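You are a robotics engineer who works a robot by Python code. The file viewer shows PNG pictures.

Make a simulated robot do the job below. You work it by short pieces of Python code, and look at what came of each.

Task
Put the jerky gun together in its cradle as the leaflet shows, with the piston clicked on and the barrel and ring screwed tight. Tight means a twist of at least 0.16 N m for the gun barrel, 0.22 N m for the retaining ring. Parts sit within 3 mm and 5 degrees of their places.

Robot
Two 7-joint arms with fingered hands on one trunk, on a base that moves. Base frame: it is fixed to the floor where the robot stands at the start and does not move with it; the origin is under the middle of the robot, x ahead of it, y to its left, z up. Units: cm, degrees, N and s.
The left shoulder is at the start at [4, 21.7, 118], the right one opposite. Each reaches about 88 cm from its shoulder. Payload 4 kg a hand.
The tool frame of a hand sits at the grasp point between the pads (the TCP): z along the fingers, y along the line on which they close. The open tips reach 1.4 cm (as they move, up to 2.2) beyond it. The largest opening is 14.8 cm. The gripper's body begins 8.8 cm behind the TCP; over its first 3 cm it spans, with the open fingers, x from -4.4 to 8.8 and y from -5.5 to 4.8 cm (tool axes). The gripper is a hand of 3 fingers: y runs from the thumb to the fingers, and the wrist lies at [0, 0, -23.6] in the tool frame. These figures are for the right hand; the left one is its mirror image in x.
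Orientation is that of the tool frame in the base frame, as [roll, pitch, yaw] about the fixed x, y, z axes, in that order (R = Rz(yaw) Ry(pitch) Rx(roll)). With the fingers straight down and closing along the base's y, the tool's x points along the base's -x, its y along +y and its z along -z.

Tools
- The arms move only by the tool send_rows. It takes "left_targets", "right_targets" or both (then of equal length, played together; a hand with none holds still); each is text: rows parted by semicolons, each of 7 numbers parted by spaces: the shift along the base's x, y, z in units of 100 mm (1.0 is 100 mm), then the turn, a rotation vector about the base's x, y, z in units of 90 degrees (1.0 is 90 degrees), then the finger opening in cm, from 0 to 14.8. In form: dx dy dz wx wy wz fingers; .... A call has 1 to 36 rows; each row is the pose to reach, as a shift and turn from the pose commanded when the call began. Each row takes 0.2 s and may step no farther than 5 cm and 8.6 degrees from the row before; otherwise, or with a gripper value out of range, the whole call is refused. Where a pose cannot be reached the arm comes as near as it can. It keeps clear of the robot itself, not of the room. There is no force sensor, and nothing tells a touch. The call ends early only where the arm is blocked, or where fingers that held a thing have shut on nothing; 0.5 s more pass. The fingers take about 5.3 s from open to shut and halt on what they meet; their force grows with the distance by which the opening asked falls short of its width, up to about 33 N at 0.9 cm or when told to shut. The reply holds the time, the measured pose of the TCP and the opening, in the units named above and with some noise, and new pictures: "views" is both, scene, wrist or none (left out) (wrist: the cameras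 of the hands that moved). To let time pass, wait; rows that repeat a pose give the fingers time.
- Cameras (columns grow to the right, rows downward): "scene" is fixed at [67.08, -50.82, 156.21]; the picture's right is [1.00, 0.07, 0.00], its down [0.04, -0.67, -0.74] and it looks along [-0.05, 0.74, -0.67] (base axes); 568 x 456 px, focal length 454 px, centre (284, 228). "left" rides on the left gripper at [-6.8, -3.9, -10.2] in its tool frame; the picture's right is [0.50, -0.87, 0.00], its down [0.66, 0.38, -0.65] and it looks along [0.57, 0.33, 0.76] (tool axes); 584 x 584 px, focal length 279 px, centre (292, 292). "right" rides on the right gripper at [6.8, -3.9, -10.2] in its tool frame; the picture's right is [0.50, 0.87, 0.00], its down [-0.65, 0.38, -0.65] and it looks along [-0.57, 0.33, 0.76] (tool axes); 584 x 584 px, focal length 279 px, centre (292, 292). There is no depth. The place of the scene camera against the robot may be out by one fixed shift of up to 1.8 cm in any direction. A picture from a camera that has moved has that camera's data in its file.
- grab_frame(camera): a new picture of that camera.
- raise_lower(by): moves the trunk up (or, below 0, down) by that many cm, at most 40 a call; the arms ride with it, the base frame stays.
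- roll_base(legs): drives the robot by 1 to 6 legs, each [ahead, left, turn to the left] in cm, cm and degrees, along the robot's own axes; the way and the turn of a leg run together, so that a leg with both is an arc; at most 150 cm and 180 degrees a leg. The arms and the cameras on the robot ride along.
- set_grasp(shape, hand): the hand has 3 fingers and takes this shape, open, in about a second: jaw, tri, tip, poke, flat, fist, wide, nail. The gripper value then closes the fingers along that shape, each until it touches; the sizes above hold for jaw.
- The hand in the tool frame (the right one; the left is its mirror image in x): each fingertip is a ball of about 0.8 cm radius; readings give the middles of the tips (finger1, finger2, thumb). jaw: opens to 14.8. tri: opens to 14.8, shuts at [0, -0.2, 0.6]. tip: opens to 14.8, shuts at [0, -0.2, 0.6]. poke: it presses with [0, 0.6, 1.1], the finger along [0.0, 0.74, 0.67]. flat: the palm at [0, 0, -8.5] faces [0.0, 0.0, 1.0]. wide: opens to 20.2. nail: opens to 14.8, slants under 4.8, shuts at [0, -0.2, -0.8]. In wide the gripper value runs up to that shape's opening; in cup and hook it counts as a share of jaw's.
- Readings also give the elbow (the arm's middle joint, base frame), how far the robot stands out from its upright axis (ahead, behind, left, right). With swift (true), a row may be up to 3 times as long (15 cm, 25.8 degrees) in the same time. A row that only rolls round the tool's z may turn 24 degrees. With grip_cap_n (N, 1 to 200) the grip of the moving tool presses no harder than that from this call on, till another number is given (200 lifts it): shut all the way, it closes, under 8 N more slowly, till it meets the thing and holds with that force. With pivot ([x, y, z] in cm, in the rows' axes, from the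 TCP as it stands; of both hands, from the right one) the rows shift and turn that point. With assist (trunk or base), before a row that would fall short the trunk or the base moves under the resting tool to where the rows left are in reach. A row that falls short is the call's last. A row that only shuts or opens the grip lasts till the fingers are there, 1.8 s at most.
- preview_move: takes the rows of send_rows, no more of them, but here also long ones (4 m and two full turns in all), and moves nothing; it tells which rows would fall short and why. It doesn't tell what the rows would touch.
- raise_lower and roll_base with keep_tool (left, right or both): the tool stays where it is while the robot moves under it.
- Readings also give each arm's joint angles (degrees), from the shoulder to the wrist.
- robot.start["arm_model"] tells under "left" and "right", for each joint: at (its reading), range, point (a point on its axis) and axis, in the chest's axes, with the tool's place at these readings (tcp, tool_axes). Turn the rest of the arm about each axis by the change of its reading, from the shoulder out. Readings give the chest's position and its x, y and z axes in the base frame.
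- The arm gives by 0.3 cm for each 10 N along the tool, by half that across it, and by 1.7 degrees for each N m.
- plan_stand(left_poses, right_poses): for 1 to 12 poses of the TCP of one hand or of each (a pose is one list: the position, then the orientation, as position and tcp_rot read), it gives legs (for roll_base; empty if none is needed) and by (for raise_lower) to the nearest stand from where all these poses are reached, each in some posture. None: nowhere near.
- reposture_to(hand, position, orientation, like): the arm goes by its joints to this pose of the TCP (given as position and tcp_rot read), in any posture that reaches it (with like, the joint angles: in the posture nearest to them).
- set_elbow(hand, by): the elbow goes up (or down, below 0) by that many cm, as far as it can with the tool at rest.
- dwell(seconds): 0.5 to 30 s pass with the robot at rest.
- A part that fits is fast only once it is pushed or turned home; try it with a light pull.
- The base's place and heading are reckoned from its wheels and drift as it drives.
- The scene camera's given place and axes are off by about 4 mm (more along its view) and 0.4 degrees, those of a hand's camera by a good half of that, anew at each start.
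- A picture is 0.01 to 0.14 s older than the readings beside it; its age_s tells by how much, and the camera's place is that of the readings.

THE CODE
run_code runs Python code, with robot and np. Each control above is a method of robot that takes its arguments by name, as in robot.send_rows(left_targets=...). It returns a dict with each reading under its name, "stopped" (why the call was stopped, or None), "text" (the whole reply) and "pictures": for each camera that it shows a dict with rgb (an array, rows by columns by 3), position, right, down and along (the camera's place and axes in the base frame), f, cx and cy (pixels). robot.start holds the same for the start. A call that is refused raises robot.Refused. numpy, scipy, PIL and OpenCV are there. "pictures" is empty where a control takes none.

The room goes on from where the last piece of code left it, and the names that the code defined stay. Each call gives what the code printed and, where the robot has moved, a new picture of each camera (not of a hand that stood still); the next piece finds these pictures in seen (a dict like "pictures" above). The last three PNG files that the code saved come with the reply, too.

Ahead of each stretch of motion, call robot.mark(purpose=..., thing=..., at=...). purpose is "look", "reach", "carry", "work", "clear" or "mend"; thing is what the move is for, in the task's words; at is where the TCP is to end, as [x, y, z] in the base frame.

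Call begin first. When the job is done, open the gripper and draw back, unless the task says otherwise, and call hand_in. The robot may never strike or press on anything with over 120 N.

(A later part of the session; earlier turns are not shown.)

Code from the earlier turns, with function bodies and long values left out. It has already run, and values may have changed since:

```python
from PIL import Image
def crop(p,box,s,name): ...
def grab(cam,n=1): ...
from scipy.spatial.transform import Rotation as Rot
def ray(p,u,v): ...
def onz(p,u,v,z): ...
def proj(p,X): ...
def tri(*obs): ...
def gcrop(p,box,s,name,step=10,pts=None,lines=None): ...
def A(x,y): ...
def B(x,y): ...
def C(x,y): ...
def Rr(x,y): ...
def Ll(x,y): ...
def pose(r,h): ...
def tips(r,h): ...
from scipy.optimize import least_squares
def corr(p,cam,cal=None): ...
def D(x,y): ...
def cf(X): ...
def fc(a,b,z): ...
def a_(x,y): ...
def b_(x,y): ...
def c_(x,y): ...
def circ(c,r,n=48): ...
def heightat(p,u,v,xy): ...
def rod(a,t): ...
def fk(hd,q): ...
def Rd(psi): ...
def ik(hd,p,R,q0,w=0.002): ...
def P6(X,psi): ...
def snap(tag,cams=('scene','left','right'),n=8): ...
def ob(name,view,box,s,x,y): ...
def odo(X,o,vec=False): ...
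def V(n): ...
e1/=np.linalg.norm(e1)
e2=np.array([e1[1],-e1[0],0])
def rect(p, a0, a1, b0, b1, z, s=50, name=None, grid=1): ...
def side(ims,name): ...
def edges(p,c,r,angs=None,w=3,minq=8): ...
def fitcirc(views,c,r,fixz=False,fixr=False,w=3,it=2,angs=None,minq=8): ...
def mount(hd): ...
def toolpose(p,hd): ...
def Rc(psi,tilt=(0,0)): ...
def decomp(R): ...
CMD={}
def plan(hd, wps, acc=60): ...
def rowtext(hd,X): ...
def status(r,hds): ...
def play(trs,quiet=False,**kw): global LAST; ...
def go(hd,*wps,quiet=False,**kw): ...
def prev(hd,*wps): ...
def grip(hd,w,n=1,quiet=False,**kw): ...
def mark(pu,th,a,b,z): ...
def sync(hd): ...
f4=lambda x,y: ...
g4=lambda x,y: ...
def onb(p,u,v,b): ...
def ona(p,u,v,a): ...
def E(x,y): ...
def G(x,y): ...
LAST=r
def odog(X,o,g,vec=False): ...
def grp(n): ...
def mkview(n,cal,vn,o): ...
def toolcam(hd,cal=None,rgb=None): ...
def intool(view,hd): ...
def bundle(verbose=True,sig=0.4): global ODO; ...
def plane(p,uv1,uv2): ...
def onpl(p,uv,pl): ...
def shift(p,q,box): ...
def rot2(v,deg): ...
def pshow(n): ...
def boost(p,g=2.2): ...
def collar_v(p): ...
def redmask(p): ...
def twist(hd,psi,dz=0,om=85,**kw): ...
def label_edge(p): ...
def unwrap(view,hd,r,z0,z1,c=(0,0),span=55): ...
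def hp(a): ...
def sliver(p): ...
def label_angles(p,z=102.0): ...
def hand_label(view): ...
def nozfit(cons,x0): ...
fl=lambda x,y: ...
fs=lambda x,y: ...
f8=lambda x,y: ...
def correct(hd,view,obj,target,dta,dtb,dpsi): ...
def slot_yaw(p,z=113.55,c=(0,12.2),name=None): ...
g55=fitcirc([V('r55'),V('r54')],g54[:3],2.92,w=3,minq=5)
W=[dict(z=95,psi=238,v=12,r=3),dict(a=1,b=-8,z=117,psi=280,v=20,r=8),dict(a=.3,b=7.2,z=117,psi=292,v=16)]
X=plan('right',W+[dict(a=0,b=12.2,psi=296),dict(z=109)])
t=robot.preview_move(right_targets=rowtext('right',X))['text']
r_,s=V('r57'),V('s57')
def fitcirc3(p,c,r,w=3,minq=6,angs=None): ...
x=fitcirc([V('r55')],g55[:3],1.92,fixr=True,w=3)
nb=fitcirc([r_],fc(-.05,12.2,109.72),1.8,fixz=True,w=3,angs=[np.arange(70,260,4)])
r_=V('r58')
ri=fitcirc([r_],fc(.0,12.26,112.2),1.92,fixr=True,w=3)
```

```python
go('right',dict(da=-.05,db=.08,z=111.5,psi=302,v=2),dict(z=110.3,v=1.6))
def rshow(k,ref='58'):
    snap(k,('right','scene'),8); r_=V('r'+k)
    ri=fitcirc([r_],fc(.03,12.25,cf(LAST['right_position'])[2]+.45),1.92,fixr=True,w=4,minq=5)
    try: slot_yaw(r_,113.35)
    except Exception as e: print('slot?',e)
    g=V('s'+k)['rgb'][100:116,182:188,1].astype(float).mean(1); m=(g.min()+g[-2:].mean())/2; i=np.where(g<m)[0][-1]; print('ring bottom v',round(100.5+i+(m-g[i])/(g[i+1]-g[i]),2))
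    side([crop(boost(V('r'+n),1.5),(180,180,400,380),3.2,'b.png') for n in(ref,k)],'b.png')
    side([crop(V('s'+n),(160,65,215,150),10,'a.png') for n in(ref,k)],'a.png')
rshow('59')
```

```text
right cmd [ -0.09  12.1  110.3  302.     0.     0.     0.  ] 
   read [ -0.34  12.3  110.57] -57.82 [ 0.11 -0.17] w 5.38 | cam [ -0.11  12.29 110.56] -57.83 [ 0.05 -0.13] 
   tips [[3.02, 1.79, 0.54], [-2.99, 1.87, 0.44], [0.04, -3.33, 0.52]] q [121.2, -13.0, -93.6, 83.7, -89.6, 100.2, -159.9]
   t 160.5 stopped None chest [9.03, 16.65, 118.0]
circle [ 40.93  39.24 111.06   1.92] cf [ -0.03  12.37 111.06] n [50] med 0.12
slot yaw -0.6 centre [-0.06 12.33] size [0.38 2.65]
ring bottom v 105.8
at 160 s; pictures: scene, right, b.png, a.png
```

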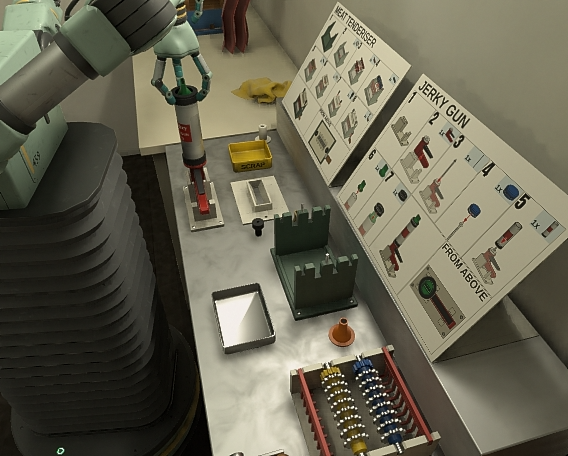

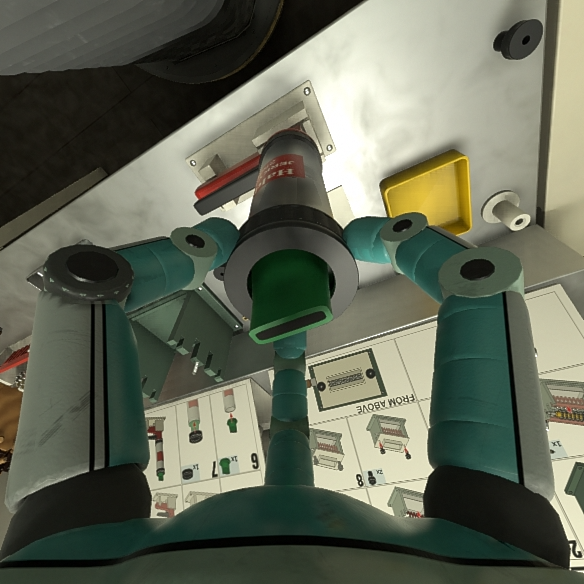

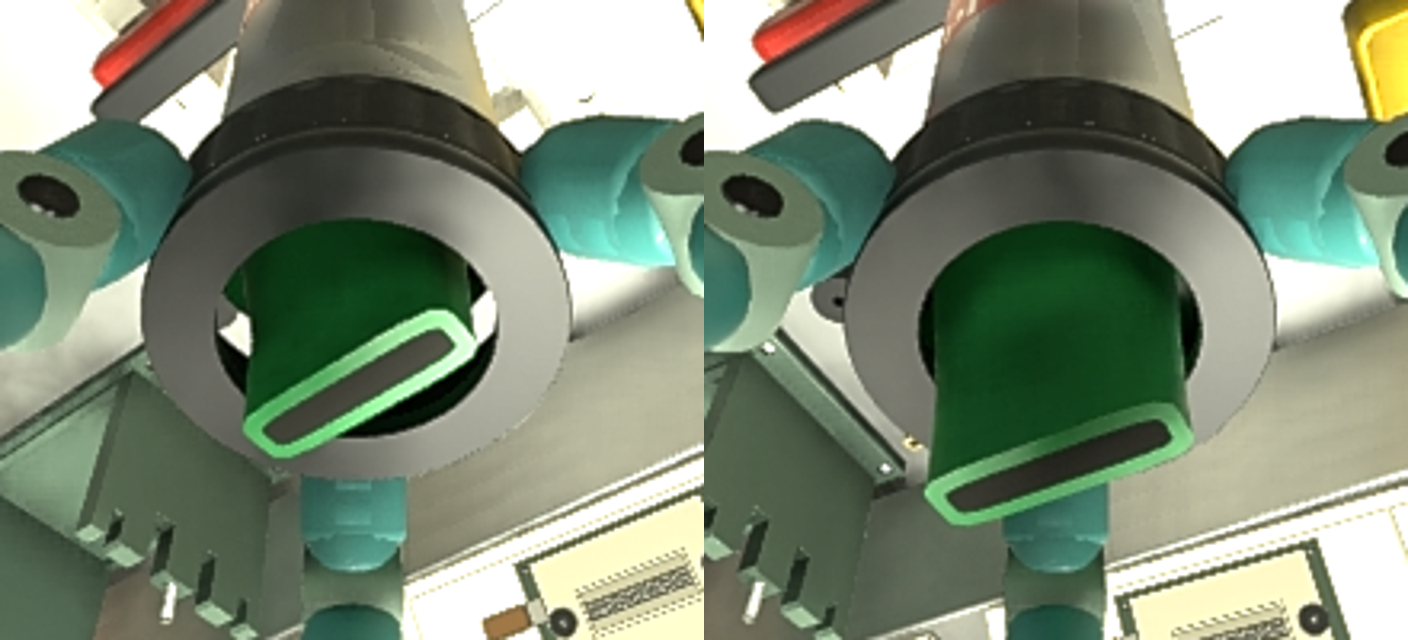

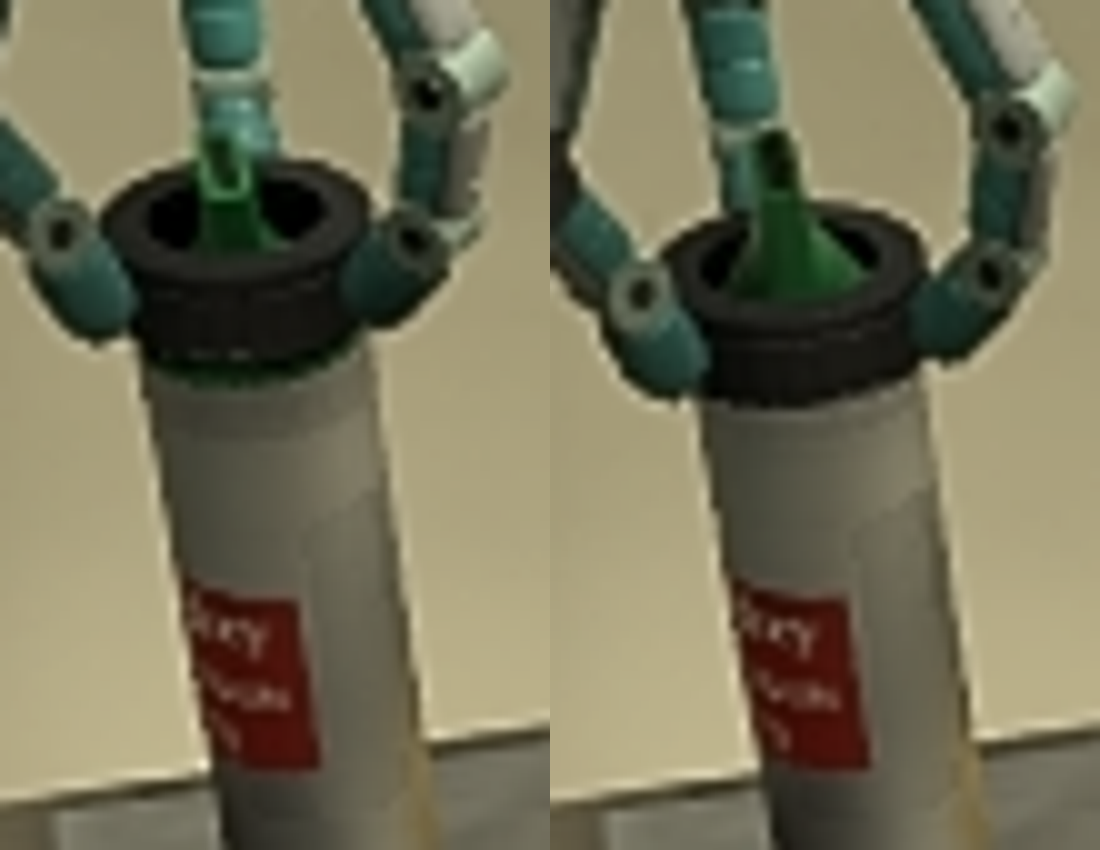

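```python
mark('work','retaining ring',-.05,12.1,110.1)
twist('right',152,-.1,grip_cap_n=12)
rshow('60','59')
```

```text
right cmd [ -0.09  12.1  110.2  152.     0.     0.     0.  ] 
   read [ -0.08  12.28 110.54] 152.28 [ 0.13 -0.18] w 5.42 | cam [  0.2   12.33 110.35] 152.38 [ 0.18 -0.21] 
   tips [[3.02, 1.79, 0.54], [-2.99, 1.87, 0.44], [0.07, -3.34, 0.63]] q [122.0, -13.1, -94.7, 83.7, -87.9, 98.6, -10.1]
   t 163.1 stopped None chest [9.04, 16.7, 117.99]
circle [ 41.43  39.25 111.41   1.92] cf [  0.44  12.21 111.41] n [38] med 0.84
slot yaw -0.7 centre [ 0.31 12.14] size [0.36 2.62]
ring bottom v 106.26
at 163 s; pictures: scene, right, b.png, a.png
```

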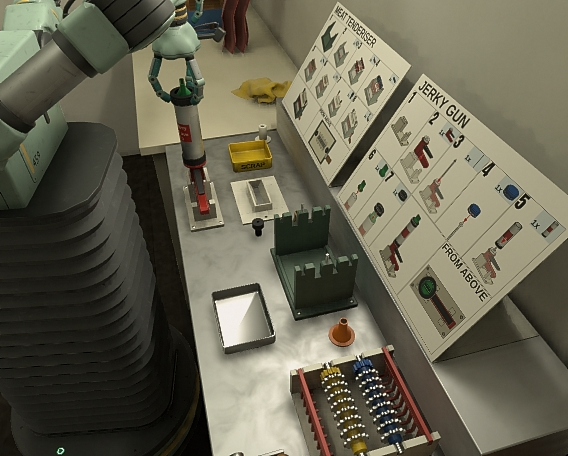

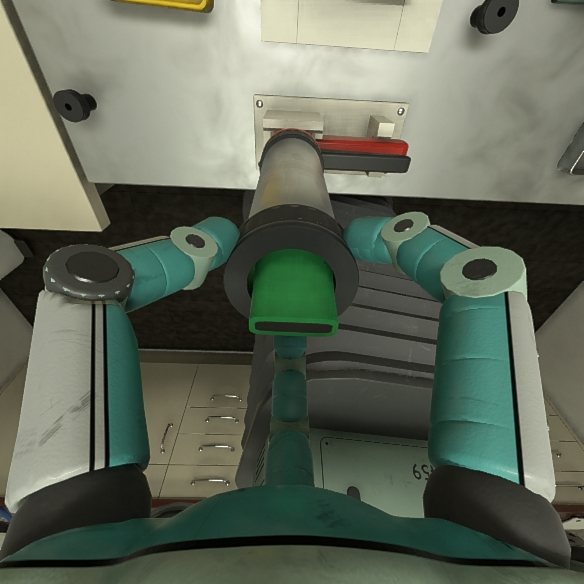

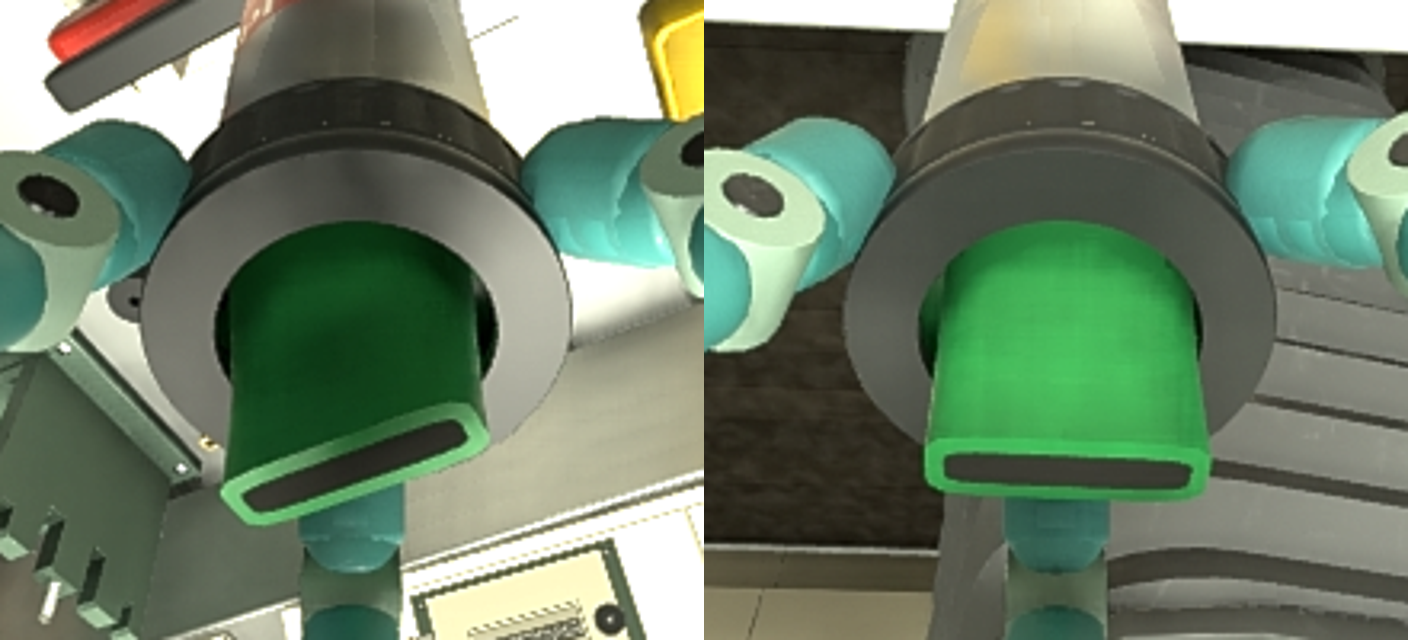

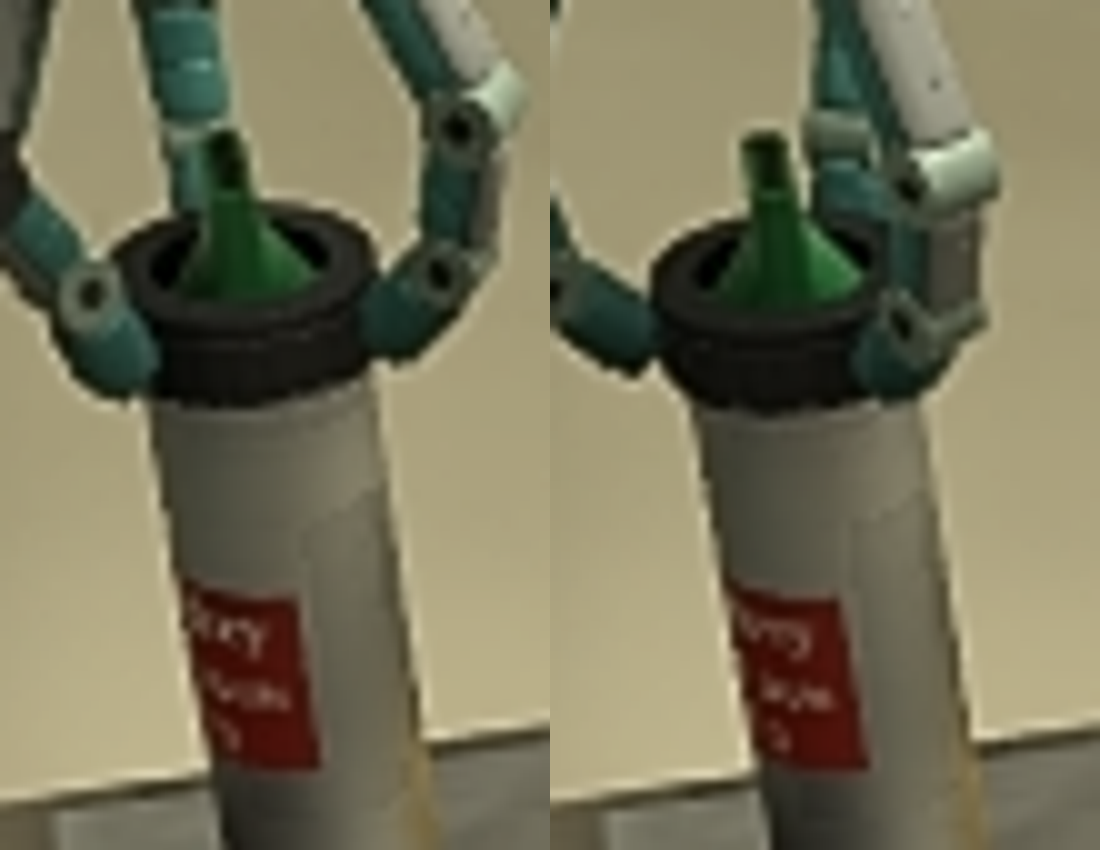

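```python
def fdefl(hd='right'):
    t=np.array(LAST[hd+'_fingertips']); a=np.degrees(np.arctan2(t[:2,1],t[:2,0])); return round(a.mean()-90,1)
def lag(hd='right'):
    _,R=toolpose(robot.grab_frame(camera=hd)['pictures'][hd],hd); return round((decomp(R)[0]-CMD[hd][3]+180)%360-180,2)
twist('right',-22,-.12,quiet=True); print(fdefl(),lag(),LAST['right_position'],LAST['right_joint angles']); rshow('61','59')
assert abs(fdefl())<3
grip('right',7.2,quiet=True)
go('right',dict(psi=303,om=115),quiet=True)
grip('right',0,quiet=True); print(fdefl(),lag(),LAST['right_position']); rshow('62','59')
for k,ps,dz in(('63',143,-.2),('64',58,-.08),('65',-22,-.06)):
    twist('right',ps,dz,quiet=True); print(fdefl(),lag(),LAST['right_position']); rshow(k,'62')
    if abs(fdefl())>2.5: break
```

```text
-0.7 0.27 [40.94, 38.96, 110.4] [124.9, -13.4, -98.0, 84.2, -82.9, 94.6, 164.1]
circle [ 40.6   39.03 111.25   1.92] cf [ -0.41  12.28 111.25] n [35] med 0.6
slot yaw -0.7 centre [-0.23 12.24] size [0.38 2.63]
ring bottom v 107.05
0.0 -0.14 [40.8, 39.15, 110.05]
circle [ 40.9   39.21 110.94   1.92] cf [ -0.07  12.35 110.94] n [43] med 0.11
slot yaw -0.9 centre [ 0.02 12.23] size [0.37 2.69]
ring bottom v 106.93
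0.6 0.2 [40.85, 39.05, 109.92]
circle [ 41.1   39.21 110.7    1.92] cf [  0.12  12.28 110.7 ] n [37] med 0.14
slot yaw -0.9 centre [ 0.16 12.17] size [0.35 2.64]
ring bottom v 107.58
0.8 -0.11 [40.93, 38.89, 109.87]
circle [ 41.    39.   110.72   1.92] cf [ -0.04  12.11 110.72] n [54] med 0.18
slot yaw -1.1 centre [-0.04 12.08] size [0.42 2.65]
ring bottom v 107.83
0.8 -0.04 [40.91, 38.9, 109.75]
circle [ 40.92  39.04 110.59   1.92] cf [ -0.1   12.18 110.59] n [37] med 0.1
slot yaw -1.1 centre [-0.1  12.09] size [0.37 2.66]
ring bottom v 107.61
at 180 s; pictures: scene, right, b.png, a.png
```

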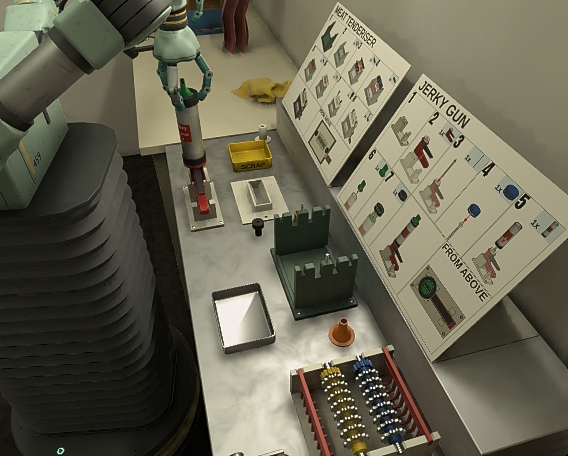

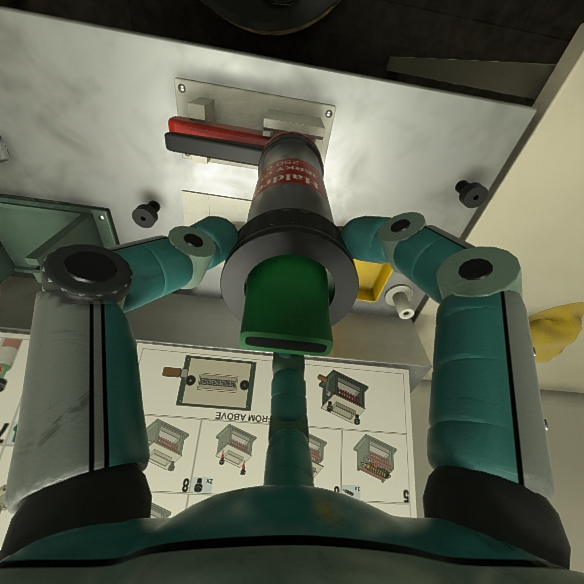

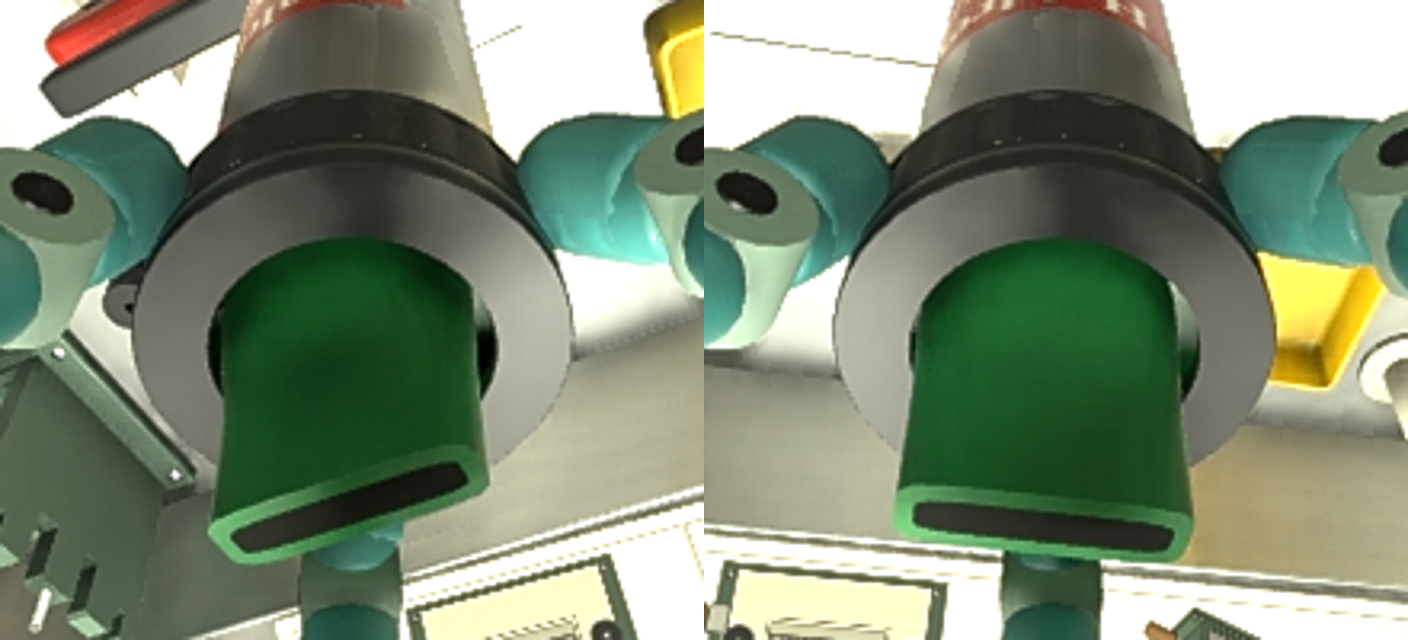

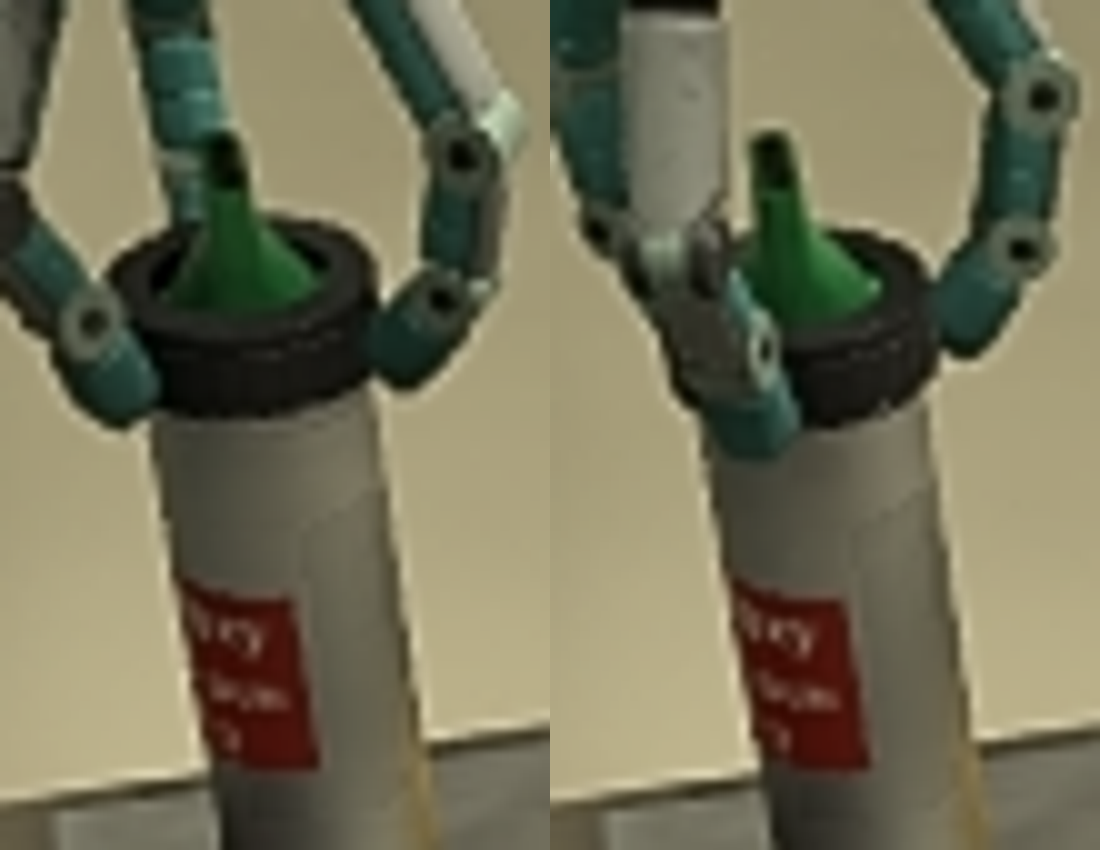

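```python
def rewind(hd,psi,dz,w):
    grip(hd,w,quiet=True)
    x0=CMD[hd].copy(); x0[2]+=dz; x0[3]+=8; X=[x0]; n=int(np.ceil((psi-x0[3])/23))
    for i in range(1,n+1):
        x=x0.copy(); x[3]+=(psi-x0[3])*i/n; X.append(x)
    play({hd:np.array(X)},quiet=True); grip(hd,0,quiet=True)
rewind('right',303,.3,7.2); print(fdefl(),lag(),LAST['right_position']); rshow('66','62')
for k,ps,dz in(('67',183,-.2),('68',108,-.07),('69',43,-.05),('70',-22,-.05)):
    twist('right',ps,dz,quiet=True); print(k,fdefl(),lag(),LAST['right_position']); rshow(k,'66')
    if abs(fdefl())>2.2: break
```

```text
-0.8 -0.04 [40.92, 39.03, 110.02]
circle [ 40.92  39.18 110.63   1.92] cf [ -0.06  12.32 110.63] n [38] med 0.11
slot yaw -1.2 centre [-0.01 12.22] size [0.37 2.68]
ring bottom v 108.06
67 -0.8 0.17 [40.75, 39.0, 110.0]
circle [ 41.18  38.98 110.48   1.92] cf [  0.11  12.04 110.48] n [39] med 0.11
slot yaw -0.7 centre [ 0.15 11.96] size [0.37 2.63]
ring bottom v 108.85
68 -0.2 0.36 [40.77, 38.96, 109.95]
circle [ 40.75  39.   110.27   1.92] cf [ -0.28  12.2  110.27] n [34] med 0.33
slot yaw -0.9 centre [-0.28 12.  ] size [0.37 2.68]
ring bottom v 110.73
69 -0.2 0.12 [40.9, 38.96, 109.78]
circle [ 40.92  39.56 109.73   1.92] cf [  0.06  12.67 109.73] n [41] med 0.49
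slot yaw -0.6 centre [-0.24 12.18] size [0.41 2.6 ]
ring bottom v 108.9
70 -0.2 0.27 [40.85, 39.02, 109.82]
circle [ 40.86  39.32 110.27   1.92] cf [ -0.07  12.47 110.27] n [32] med 0.22
slot yaw -0.2 centre [-0.05 12.41] size [0.37 2.69]
ring bottom v 109.0
at 194 s; pictures: scene, b.png, a.png
```

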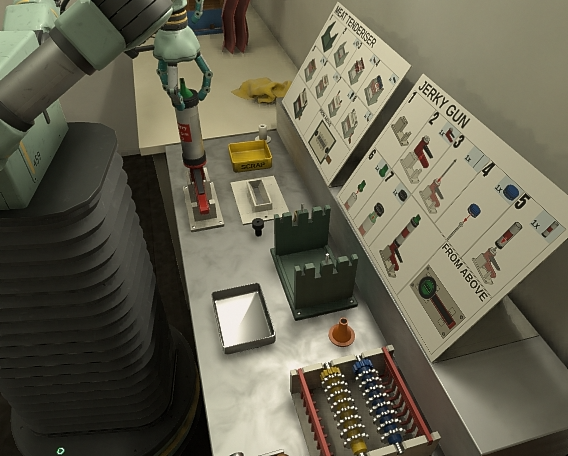

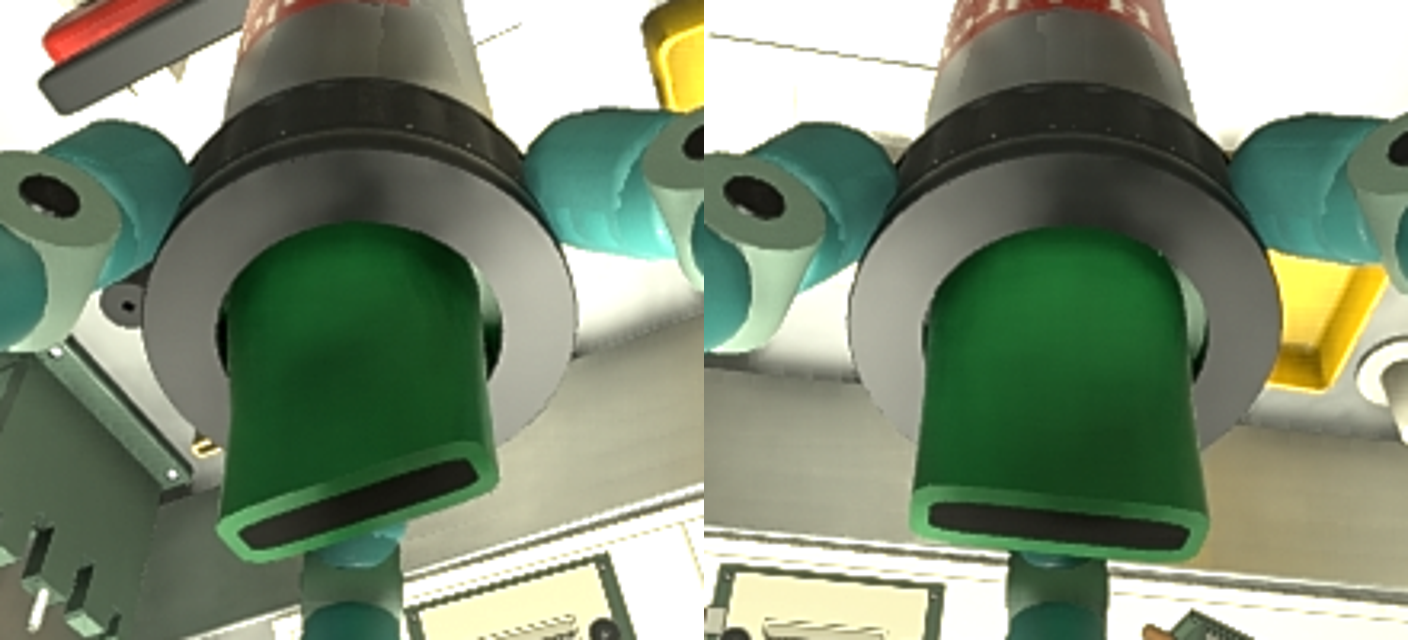

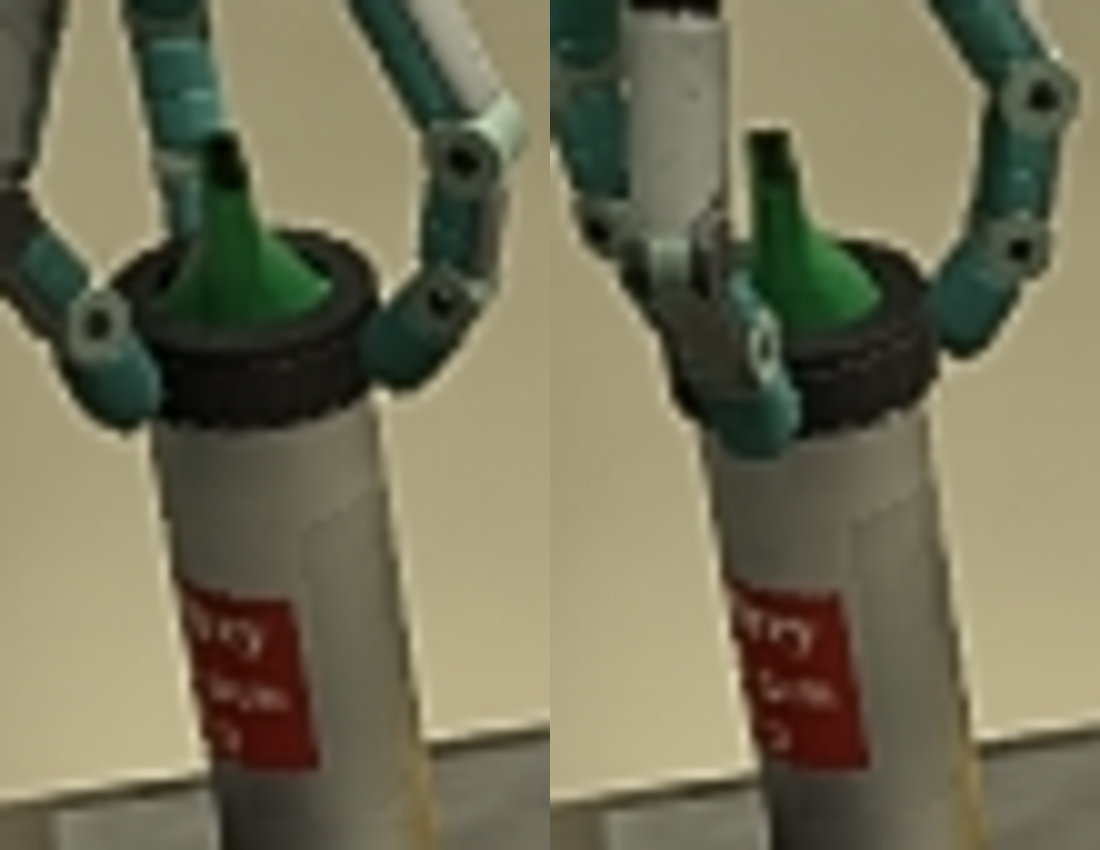

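```python
rewind('right',240,.1,7.2); print(fdefl(),lag(),LAST['right_position']); rshow('71','66'); f0=fdefl()
for k,ps,dz in(('72',155,-.15),('73',120,0),('74',85,0),('75',50,-.05),('76',15,0),('77',-20,0)):
    twist('right',ps,dz,om=60,quiet=True); print(k,fdefl(),lag(),LAST['right_position']); rshow(k,'71')
    if abs(fdefl()-f0)>2.2 or lag()>.6: break
```

```text
-0.2 0.02 [40.84, 39.03, 109.75]
circle [ 41.11  39.31 110.43   1.92] cf [  0.16  12.38 110.43] n [52] med 0.13
slot yaw -0.9 centre [ 0.19 12.18] size [0.42 2.66]
ring bottom v 110.69
72 -0.7 0.03 [40.8, 39.05, 109.62]
circle [ 41.21  39.08 110.23   1.92] cf [  0.18  12.13 110.23] n [37] med 0.11
slot yaw -0.7 centre [ 0.23 12.06] size [0.36 2.63]
ring bottom v 109.84
73 -1.1 0.23 [40.78, 39.03, 109.59]
circle [ 40.98  38.95 110.22   1.92] cf [ -0.08  12.08 110.22] n [37] med 0.14
slot yaw -1.2 centre [-0.08 11.95] size [0.36 2.67]
ring bottom v 111.09
74 -10.0 1.39 [40.87, 38.88, 109.69]
circle [ 40.64  39.16 109.83   1.92] cf [ -0.34  12.39 109.83] n [41] med 0.38
slot yaw -2.2 centre [-0.33 12.  ] size [0.4  2.64]
ring bottom v 109.72
at 204 s; pictures: scene, right, b.png, a.png
```

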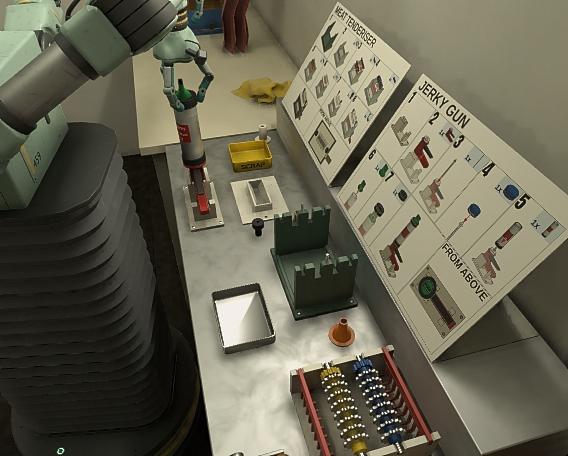

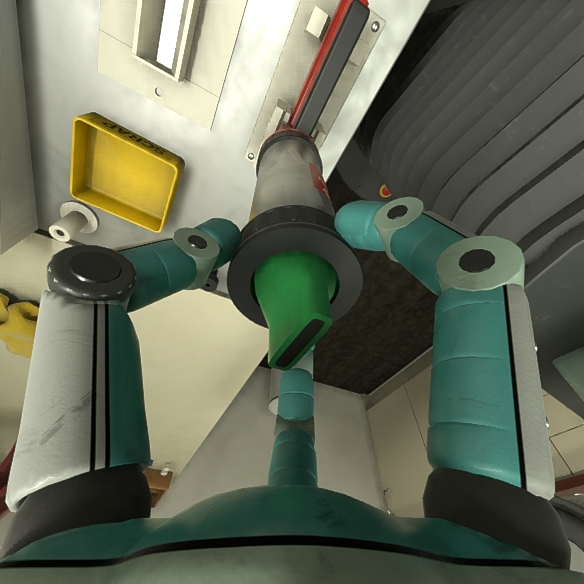

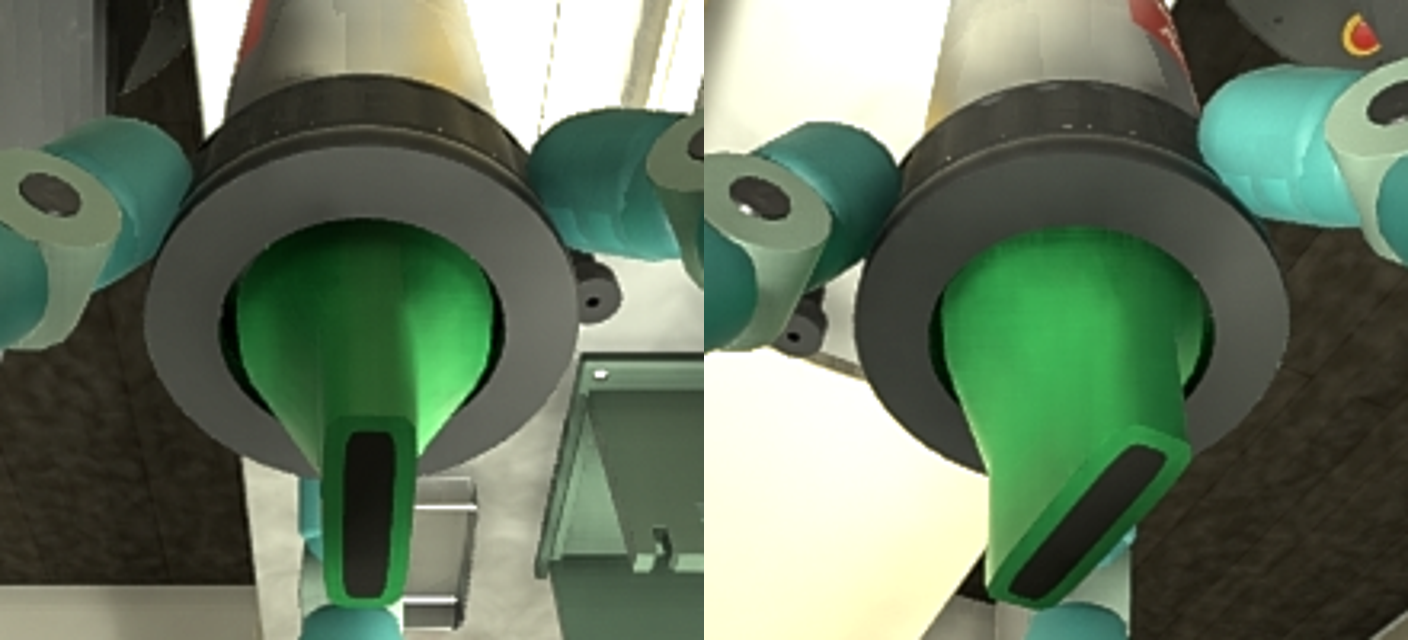

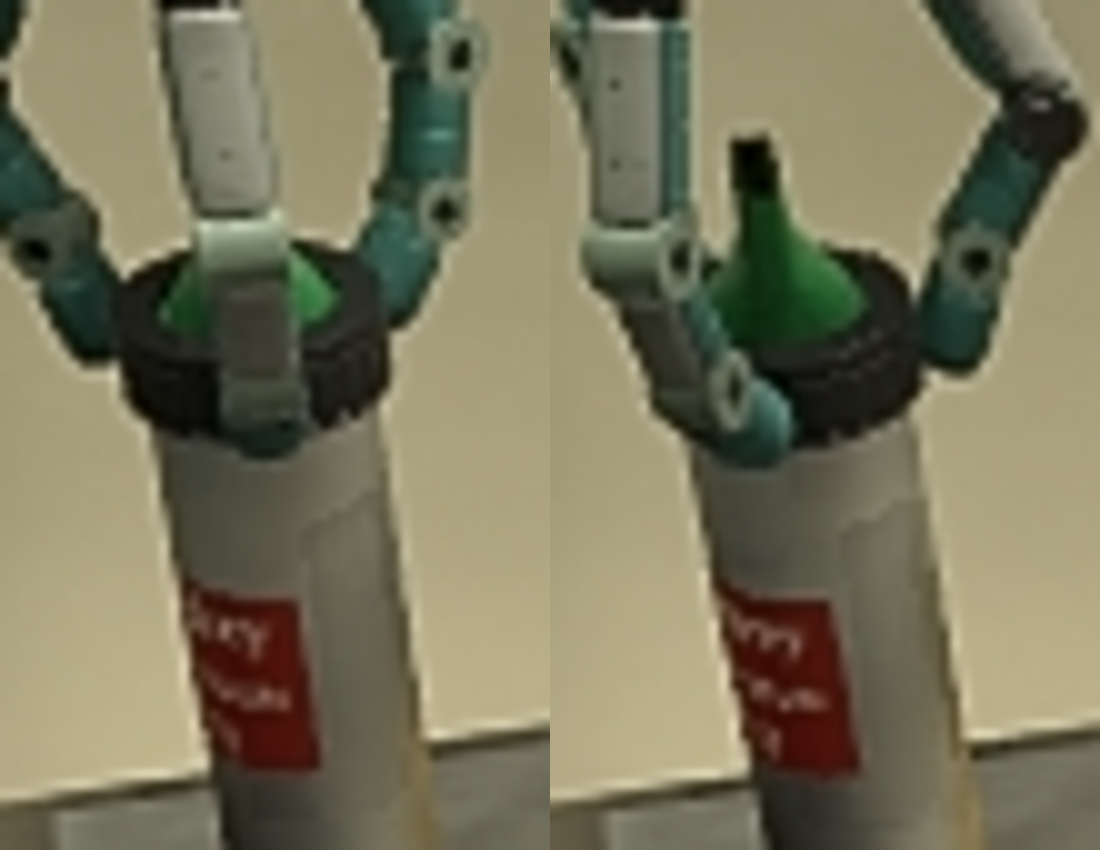

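```python
mark('clear','retaining ring',-3,-8,121)
grip('right',8.5); print('lag after release',lag())
snap('78',('right','scene'),8); slot_yaw(V('r78'),113.35).save('c.png'); print(label_angles(V('s78')))
go('right',dict(z=118.5,w=10.5,v=12,r=2),dict(a=-3,b=-8,z=121,w=14.8,v=18))
snap('79',('right','scene'),10)
slot_yaw(V('r79'),113.35) if False else None
side([crop(V(n),(165,65,235,240),7,'a.png') for n in('s8','s54','s79')],'a.png')
d=np.abs(V('s79')['rgb'].astype(int)-V('s0')['rgb']).max(2); Image.fromarray(np.clip(d*4,0,255).astype(np.uint8)).resize((1136,912)).save('b.png')
```

```text
right cmd [ -0.09  12.1  109.62  85.     0.     0.     8.5 ] 
   read [ -0.21  12.09 109.66] 85.28 [0.11 0.09] w 8.44 | cam [  0.01  12.13 109.57] 85.14 [0.04 0.03] 
   tips [[4.39, 2.4, 0.61], [-4.28, 2.66, 0.58], [0.01, -5.14, 0.66]] q [121.4, -13.0, -95.3, 84.7, -87.8, 97.6, 58.0]
   t 205.4 stopped None chest [9.03, 16.74, 117.89]
lag after release 0.14
slot yaw -1.8 centre [ 0.25 11.86] size [0.42 2.63]
[(np.float64(197.5), 'on'), (np.float64(270.5), 'off')]
right cmd [ -3.   -8.  121.   85.    0.    0.   14.8] 
   read [ -3.13  -8.04 121.18] 85.28 [0.11 0.09] w 14.73 | cam [ -2.93  -7.95 121.03] 85.26 [0.02 0.11] 
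   tips [[7.08, 4.14, 0.61], [-7.04, 4.03, 0.62], [0.04, -8.2, 0.6]] q [133.3, 18.1, -94.0, 102.5, -83.7, 110.7, 41.2]
   t 208.6 stopped None chest [9.16, 16.66, 117.85]
at 209 s; pictures: scene, right, c.png, a.png, b.png
```

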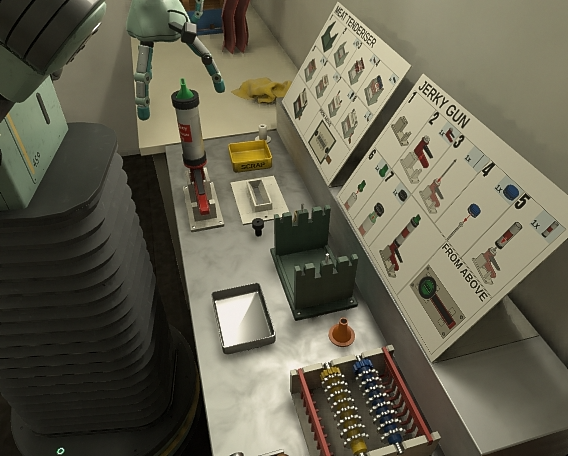

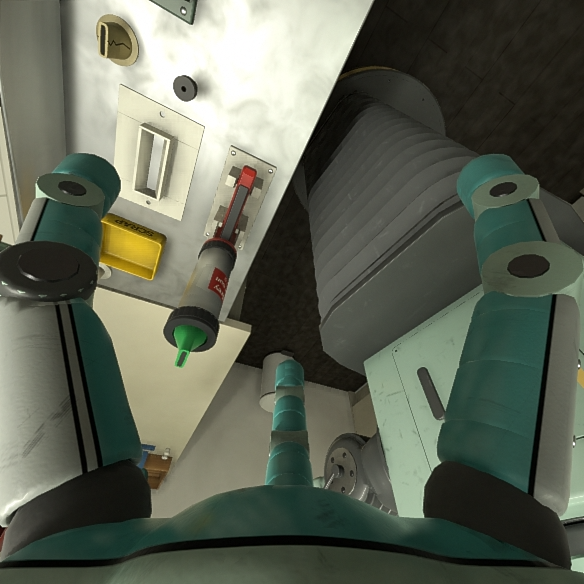

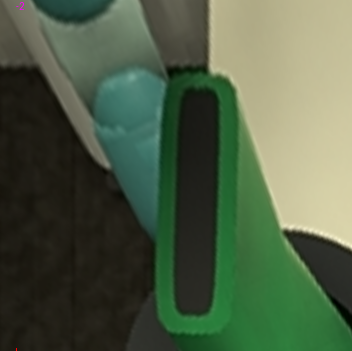

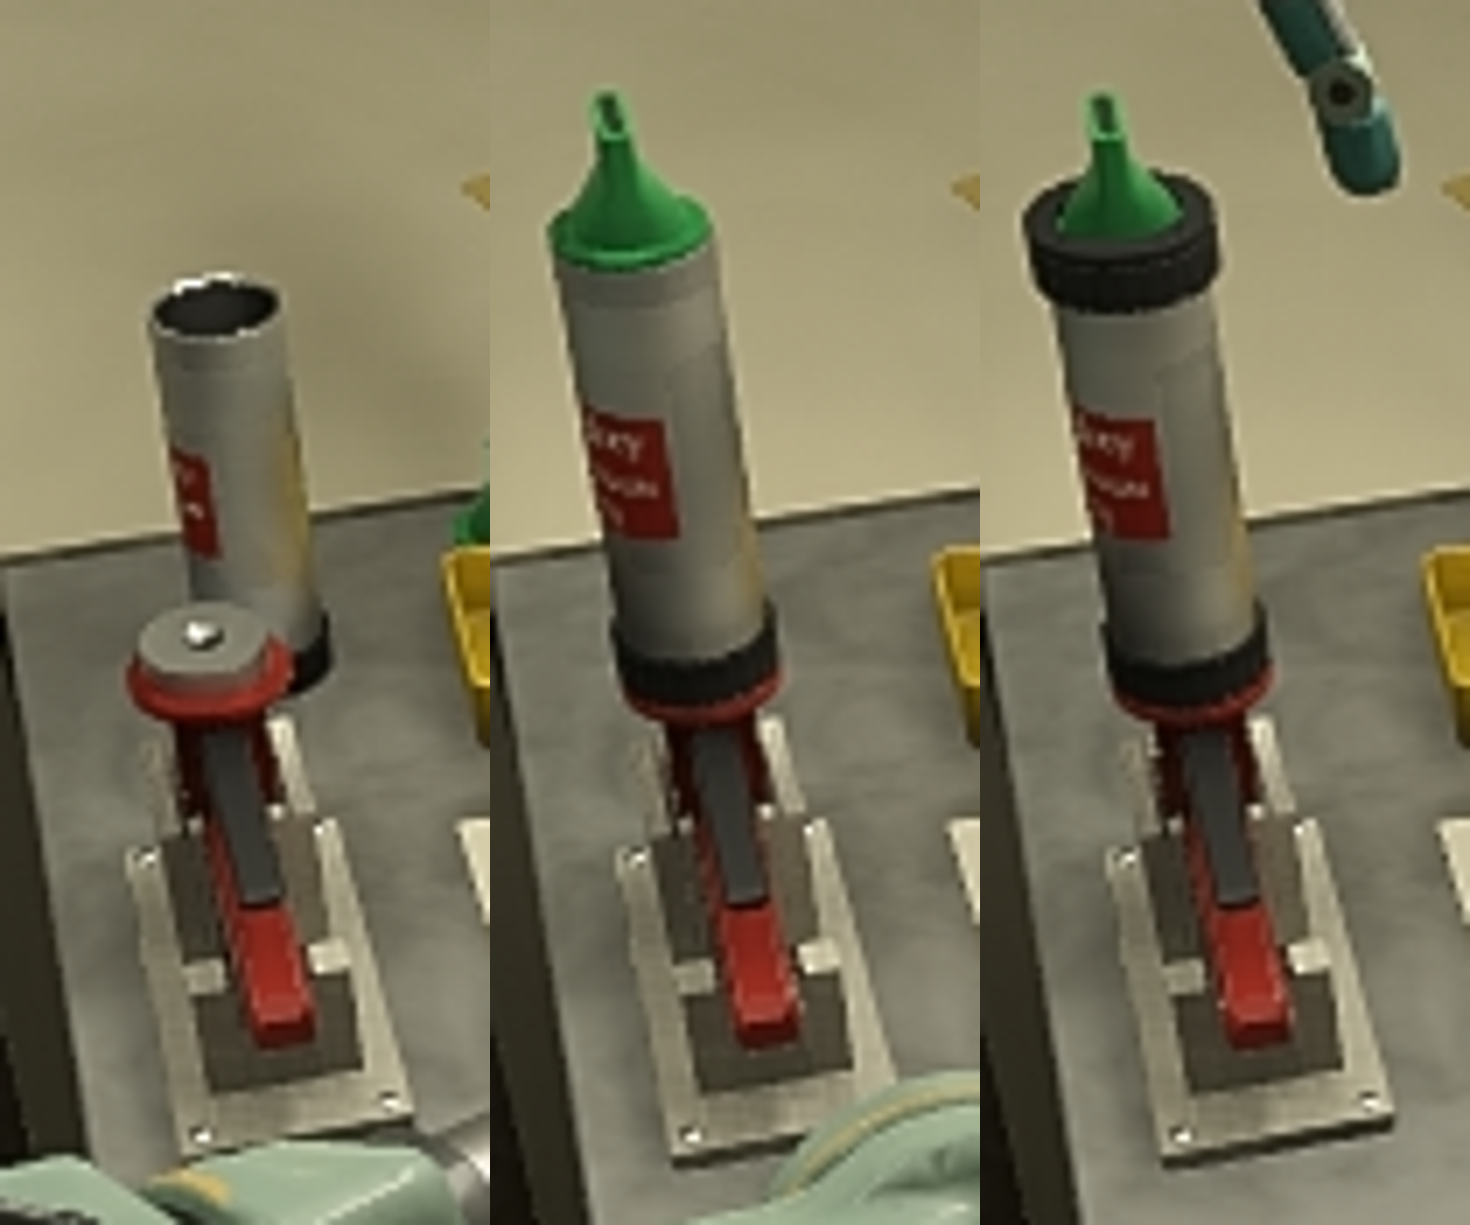

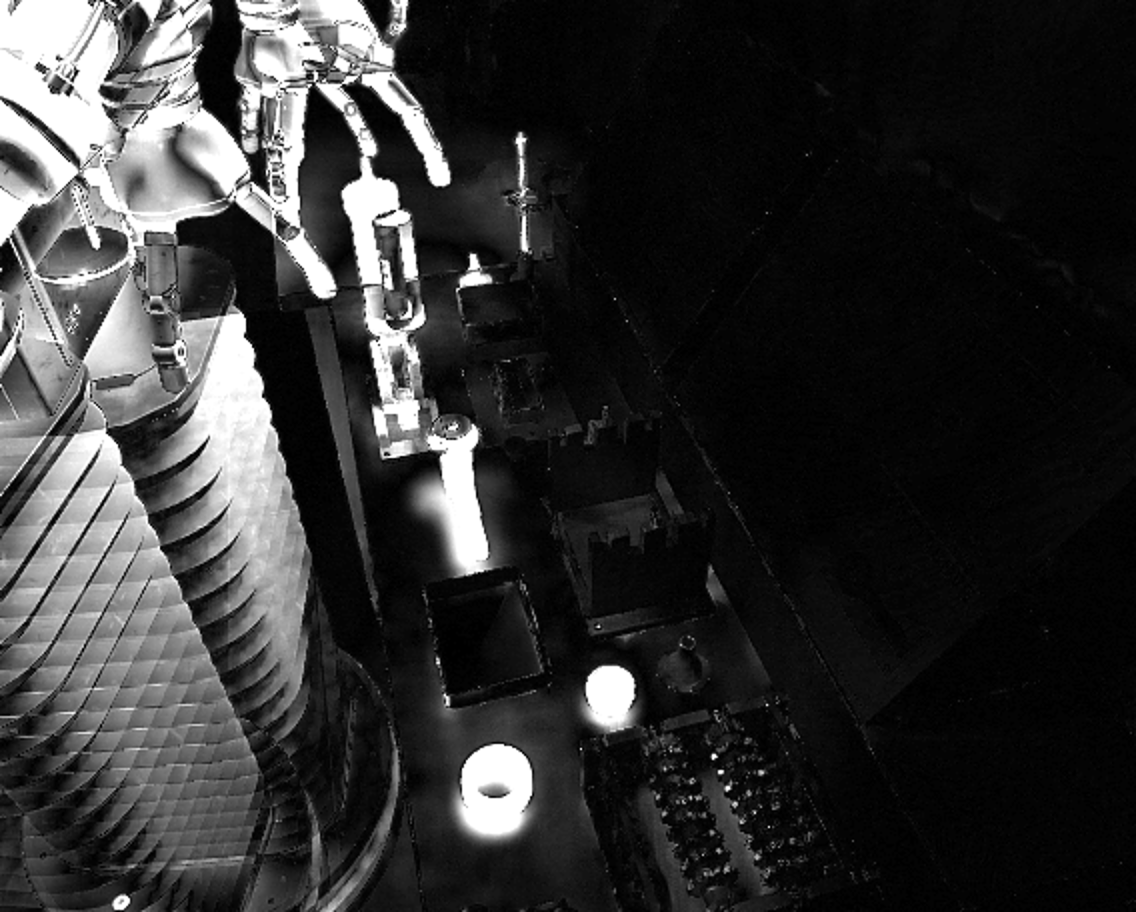

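```python
l=V('l50'); x=fitcirc([l],fc(.04,12.18,106.35),1.99,fixz=True,w=1.5,minq=4)
gcrop(boost(l,1.8),(240,105,350,215),9,'a.png',step=0,lines=[circ(fc(.04,12.18,106.35),1.99)])
```

```text
circle [ 41.02  39.15 106.35   1.98] cf [  0.02  12.26 106.35] n [40] med 0.09
at 209 s; pictures: a.png
```

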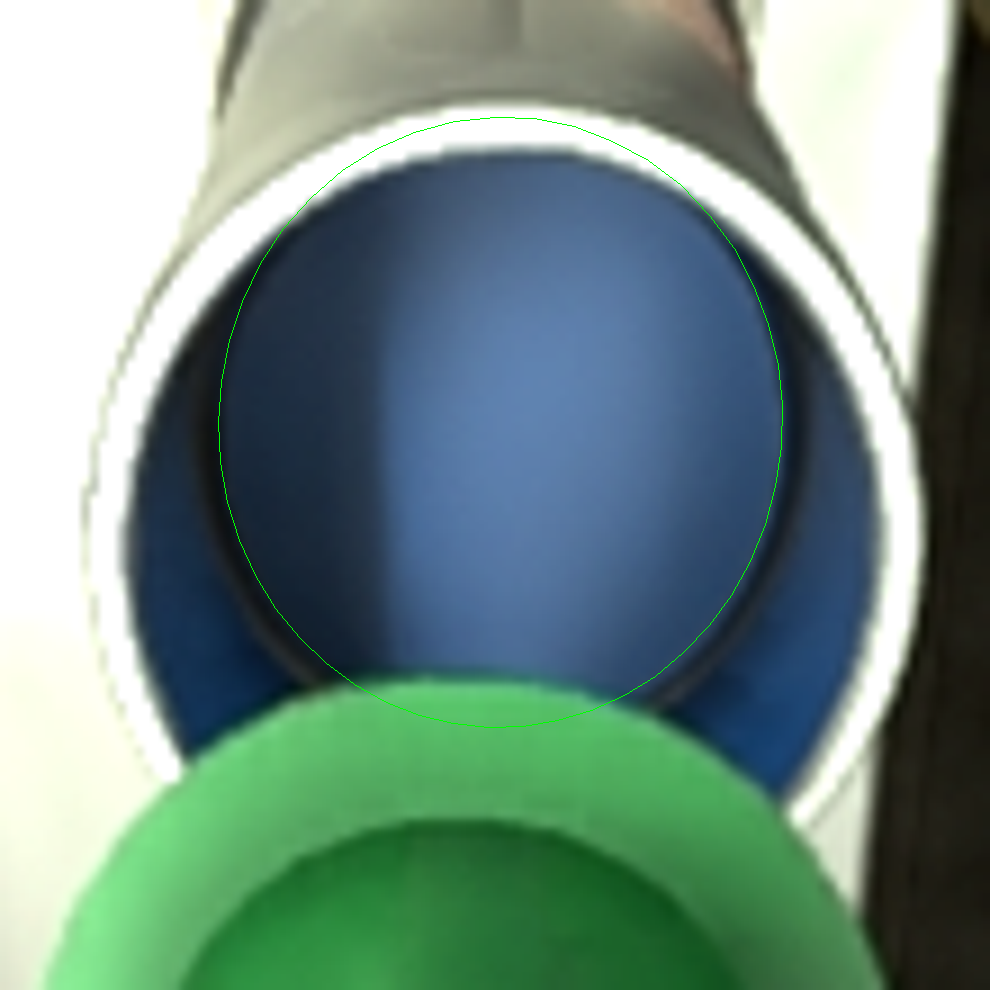

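Request:
hand_in()

```text
Handed in.
```

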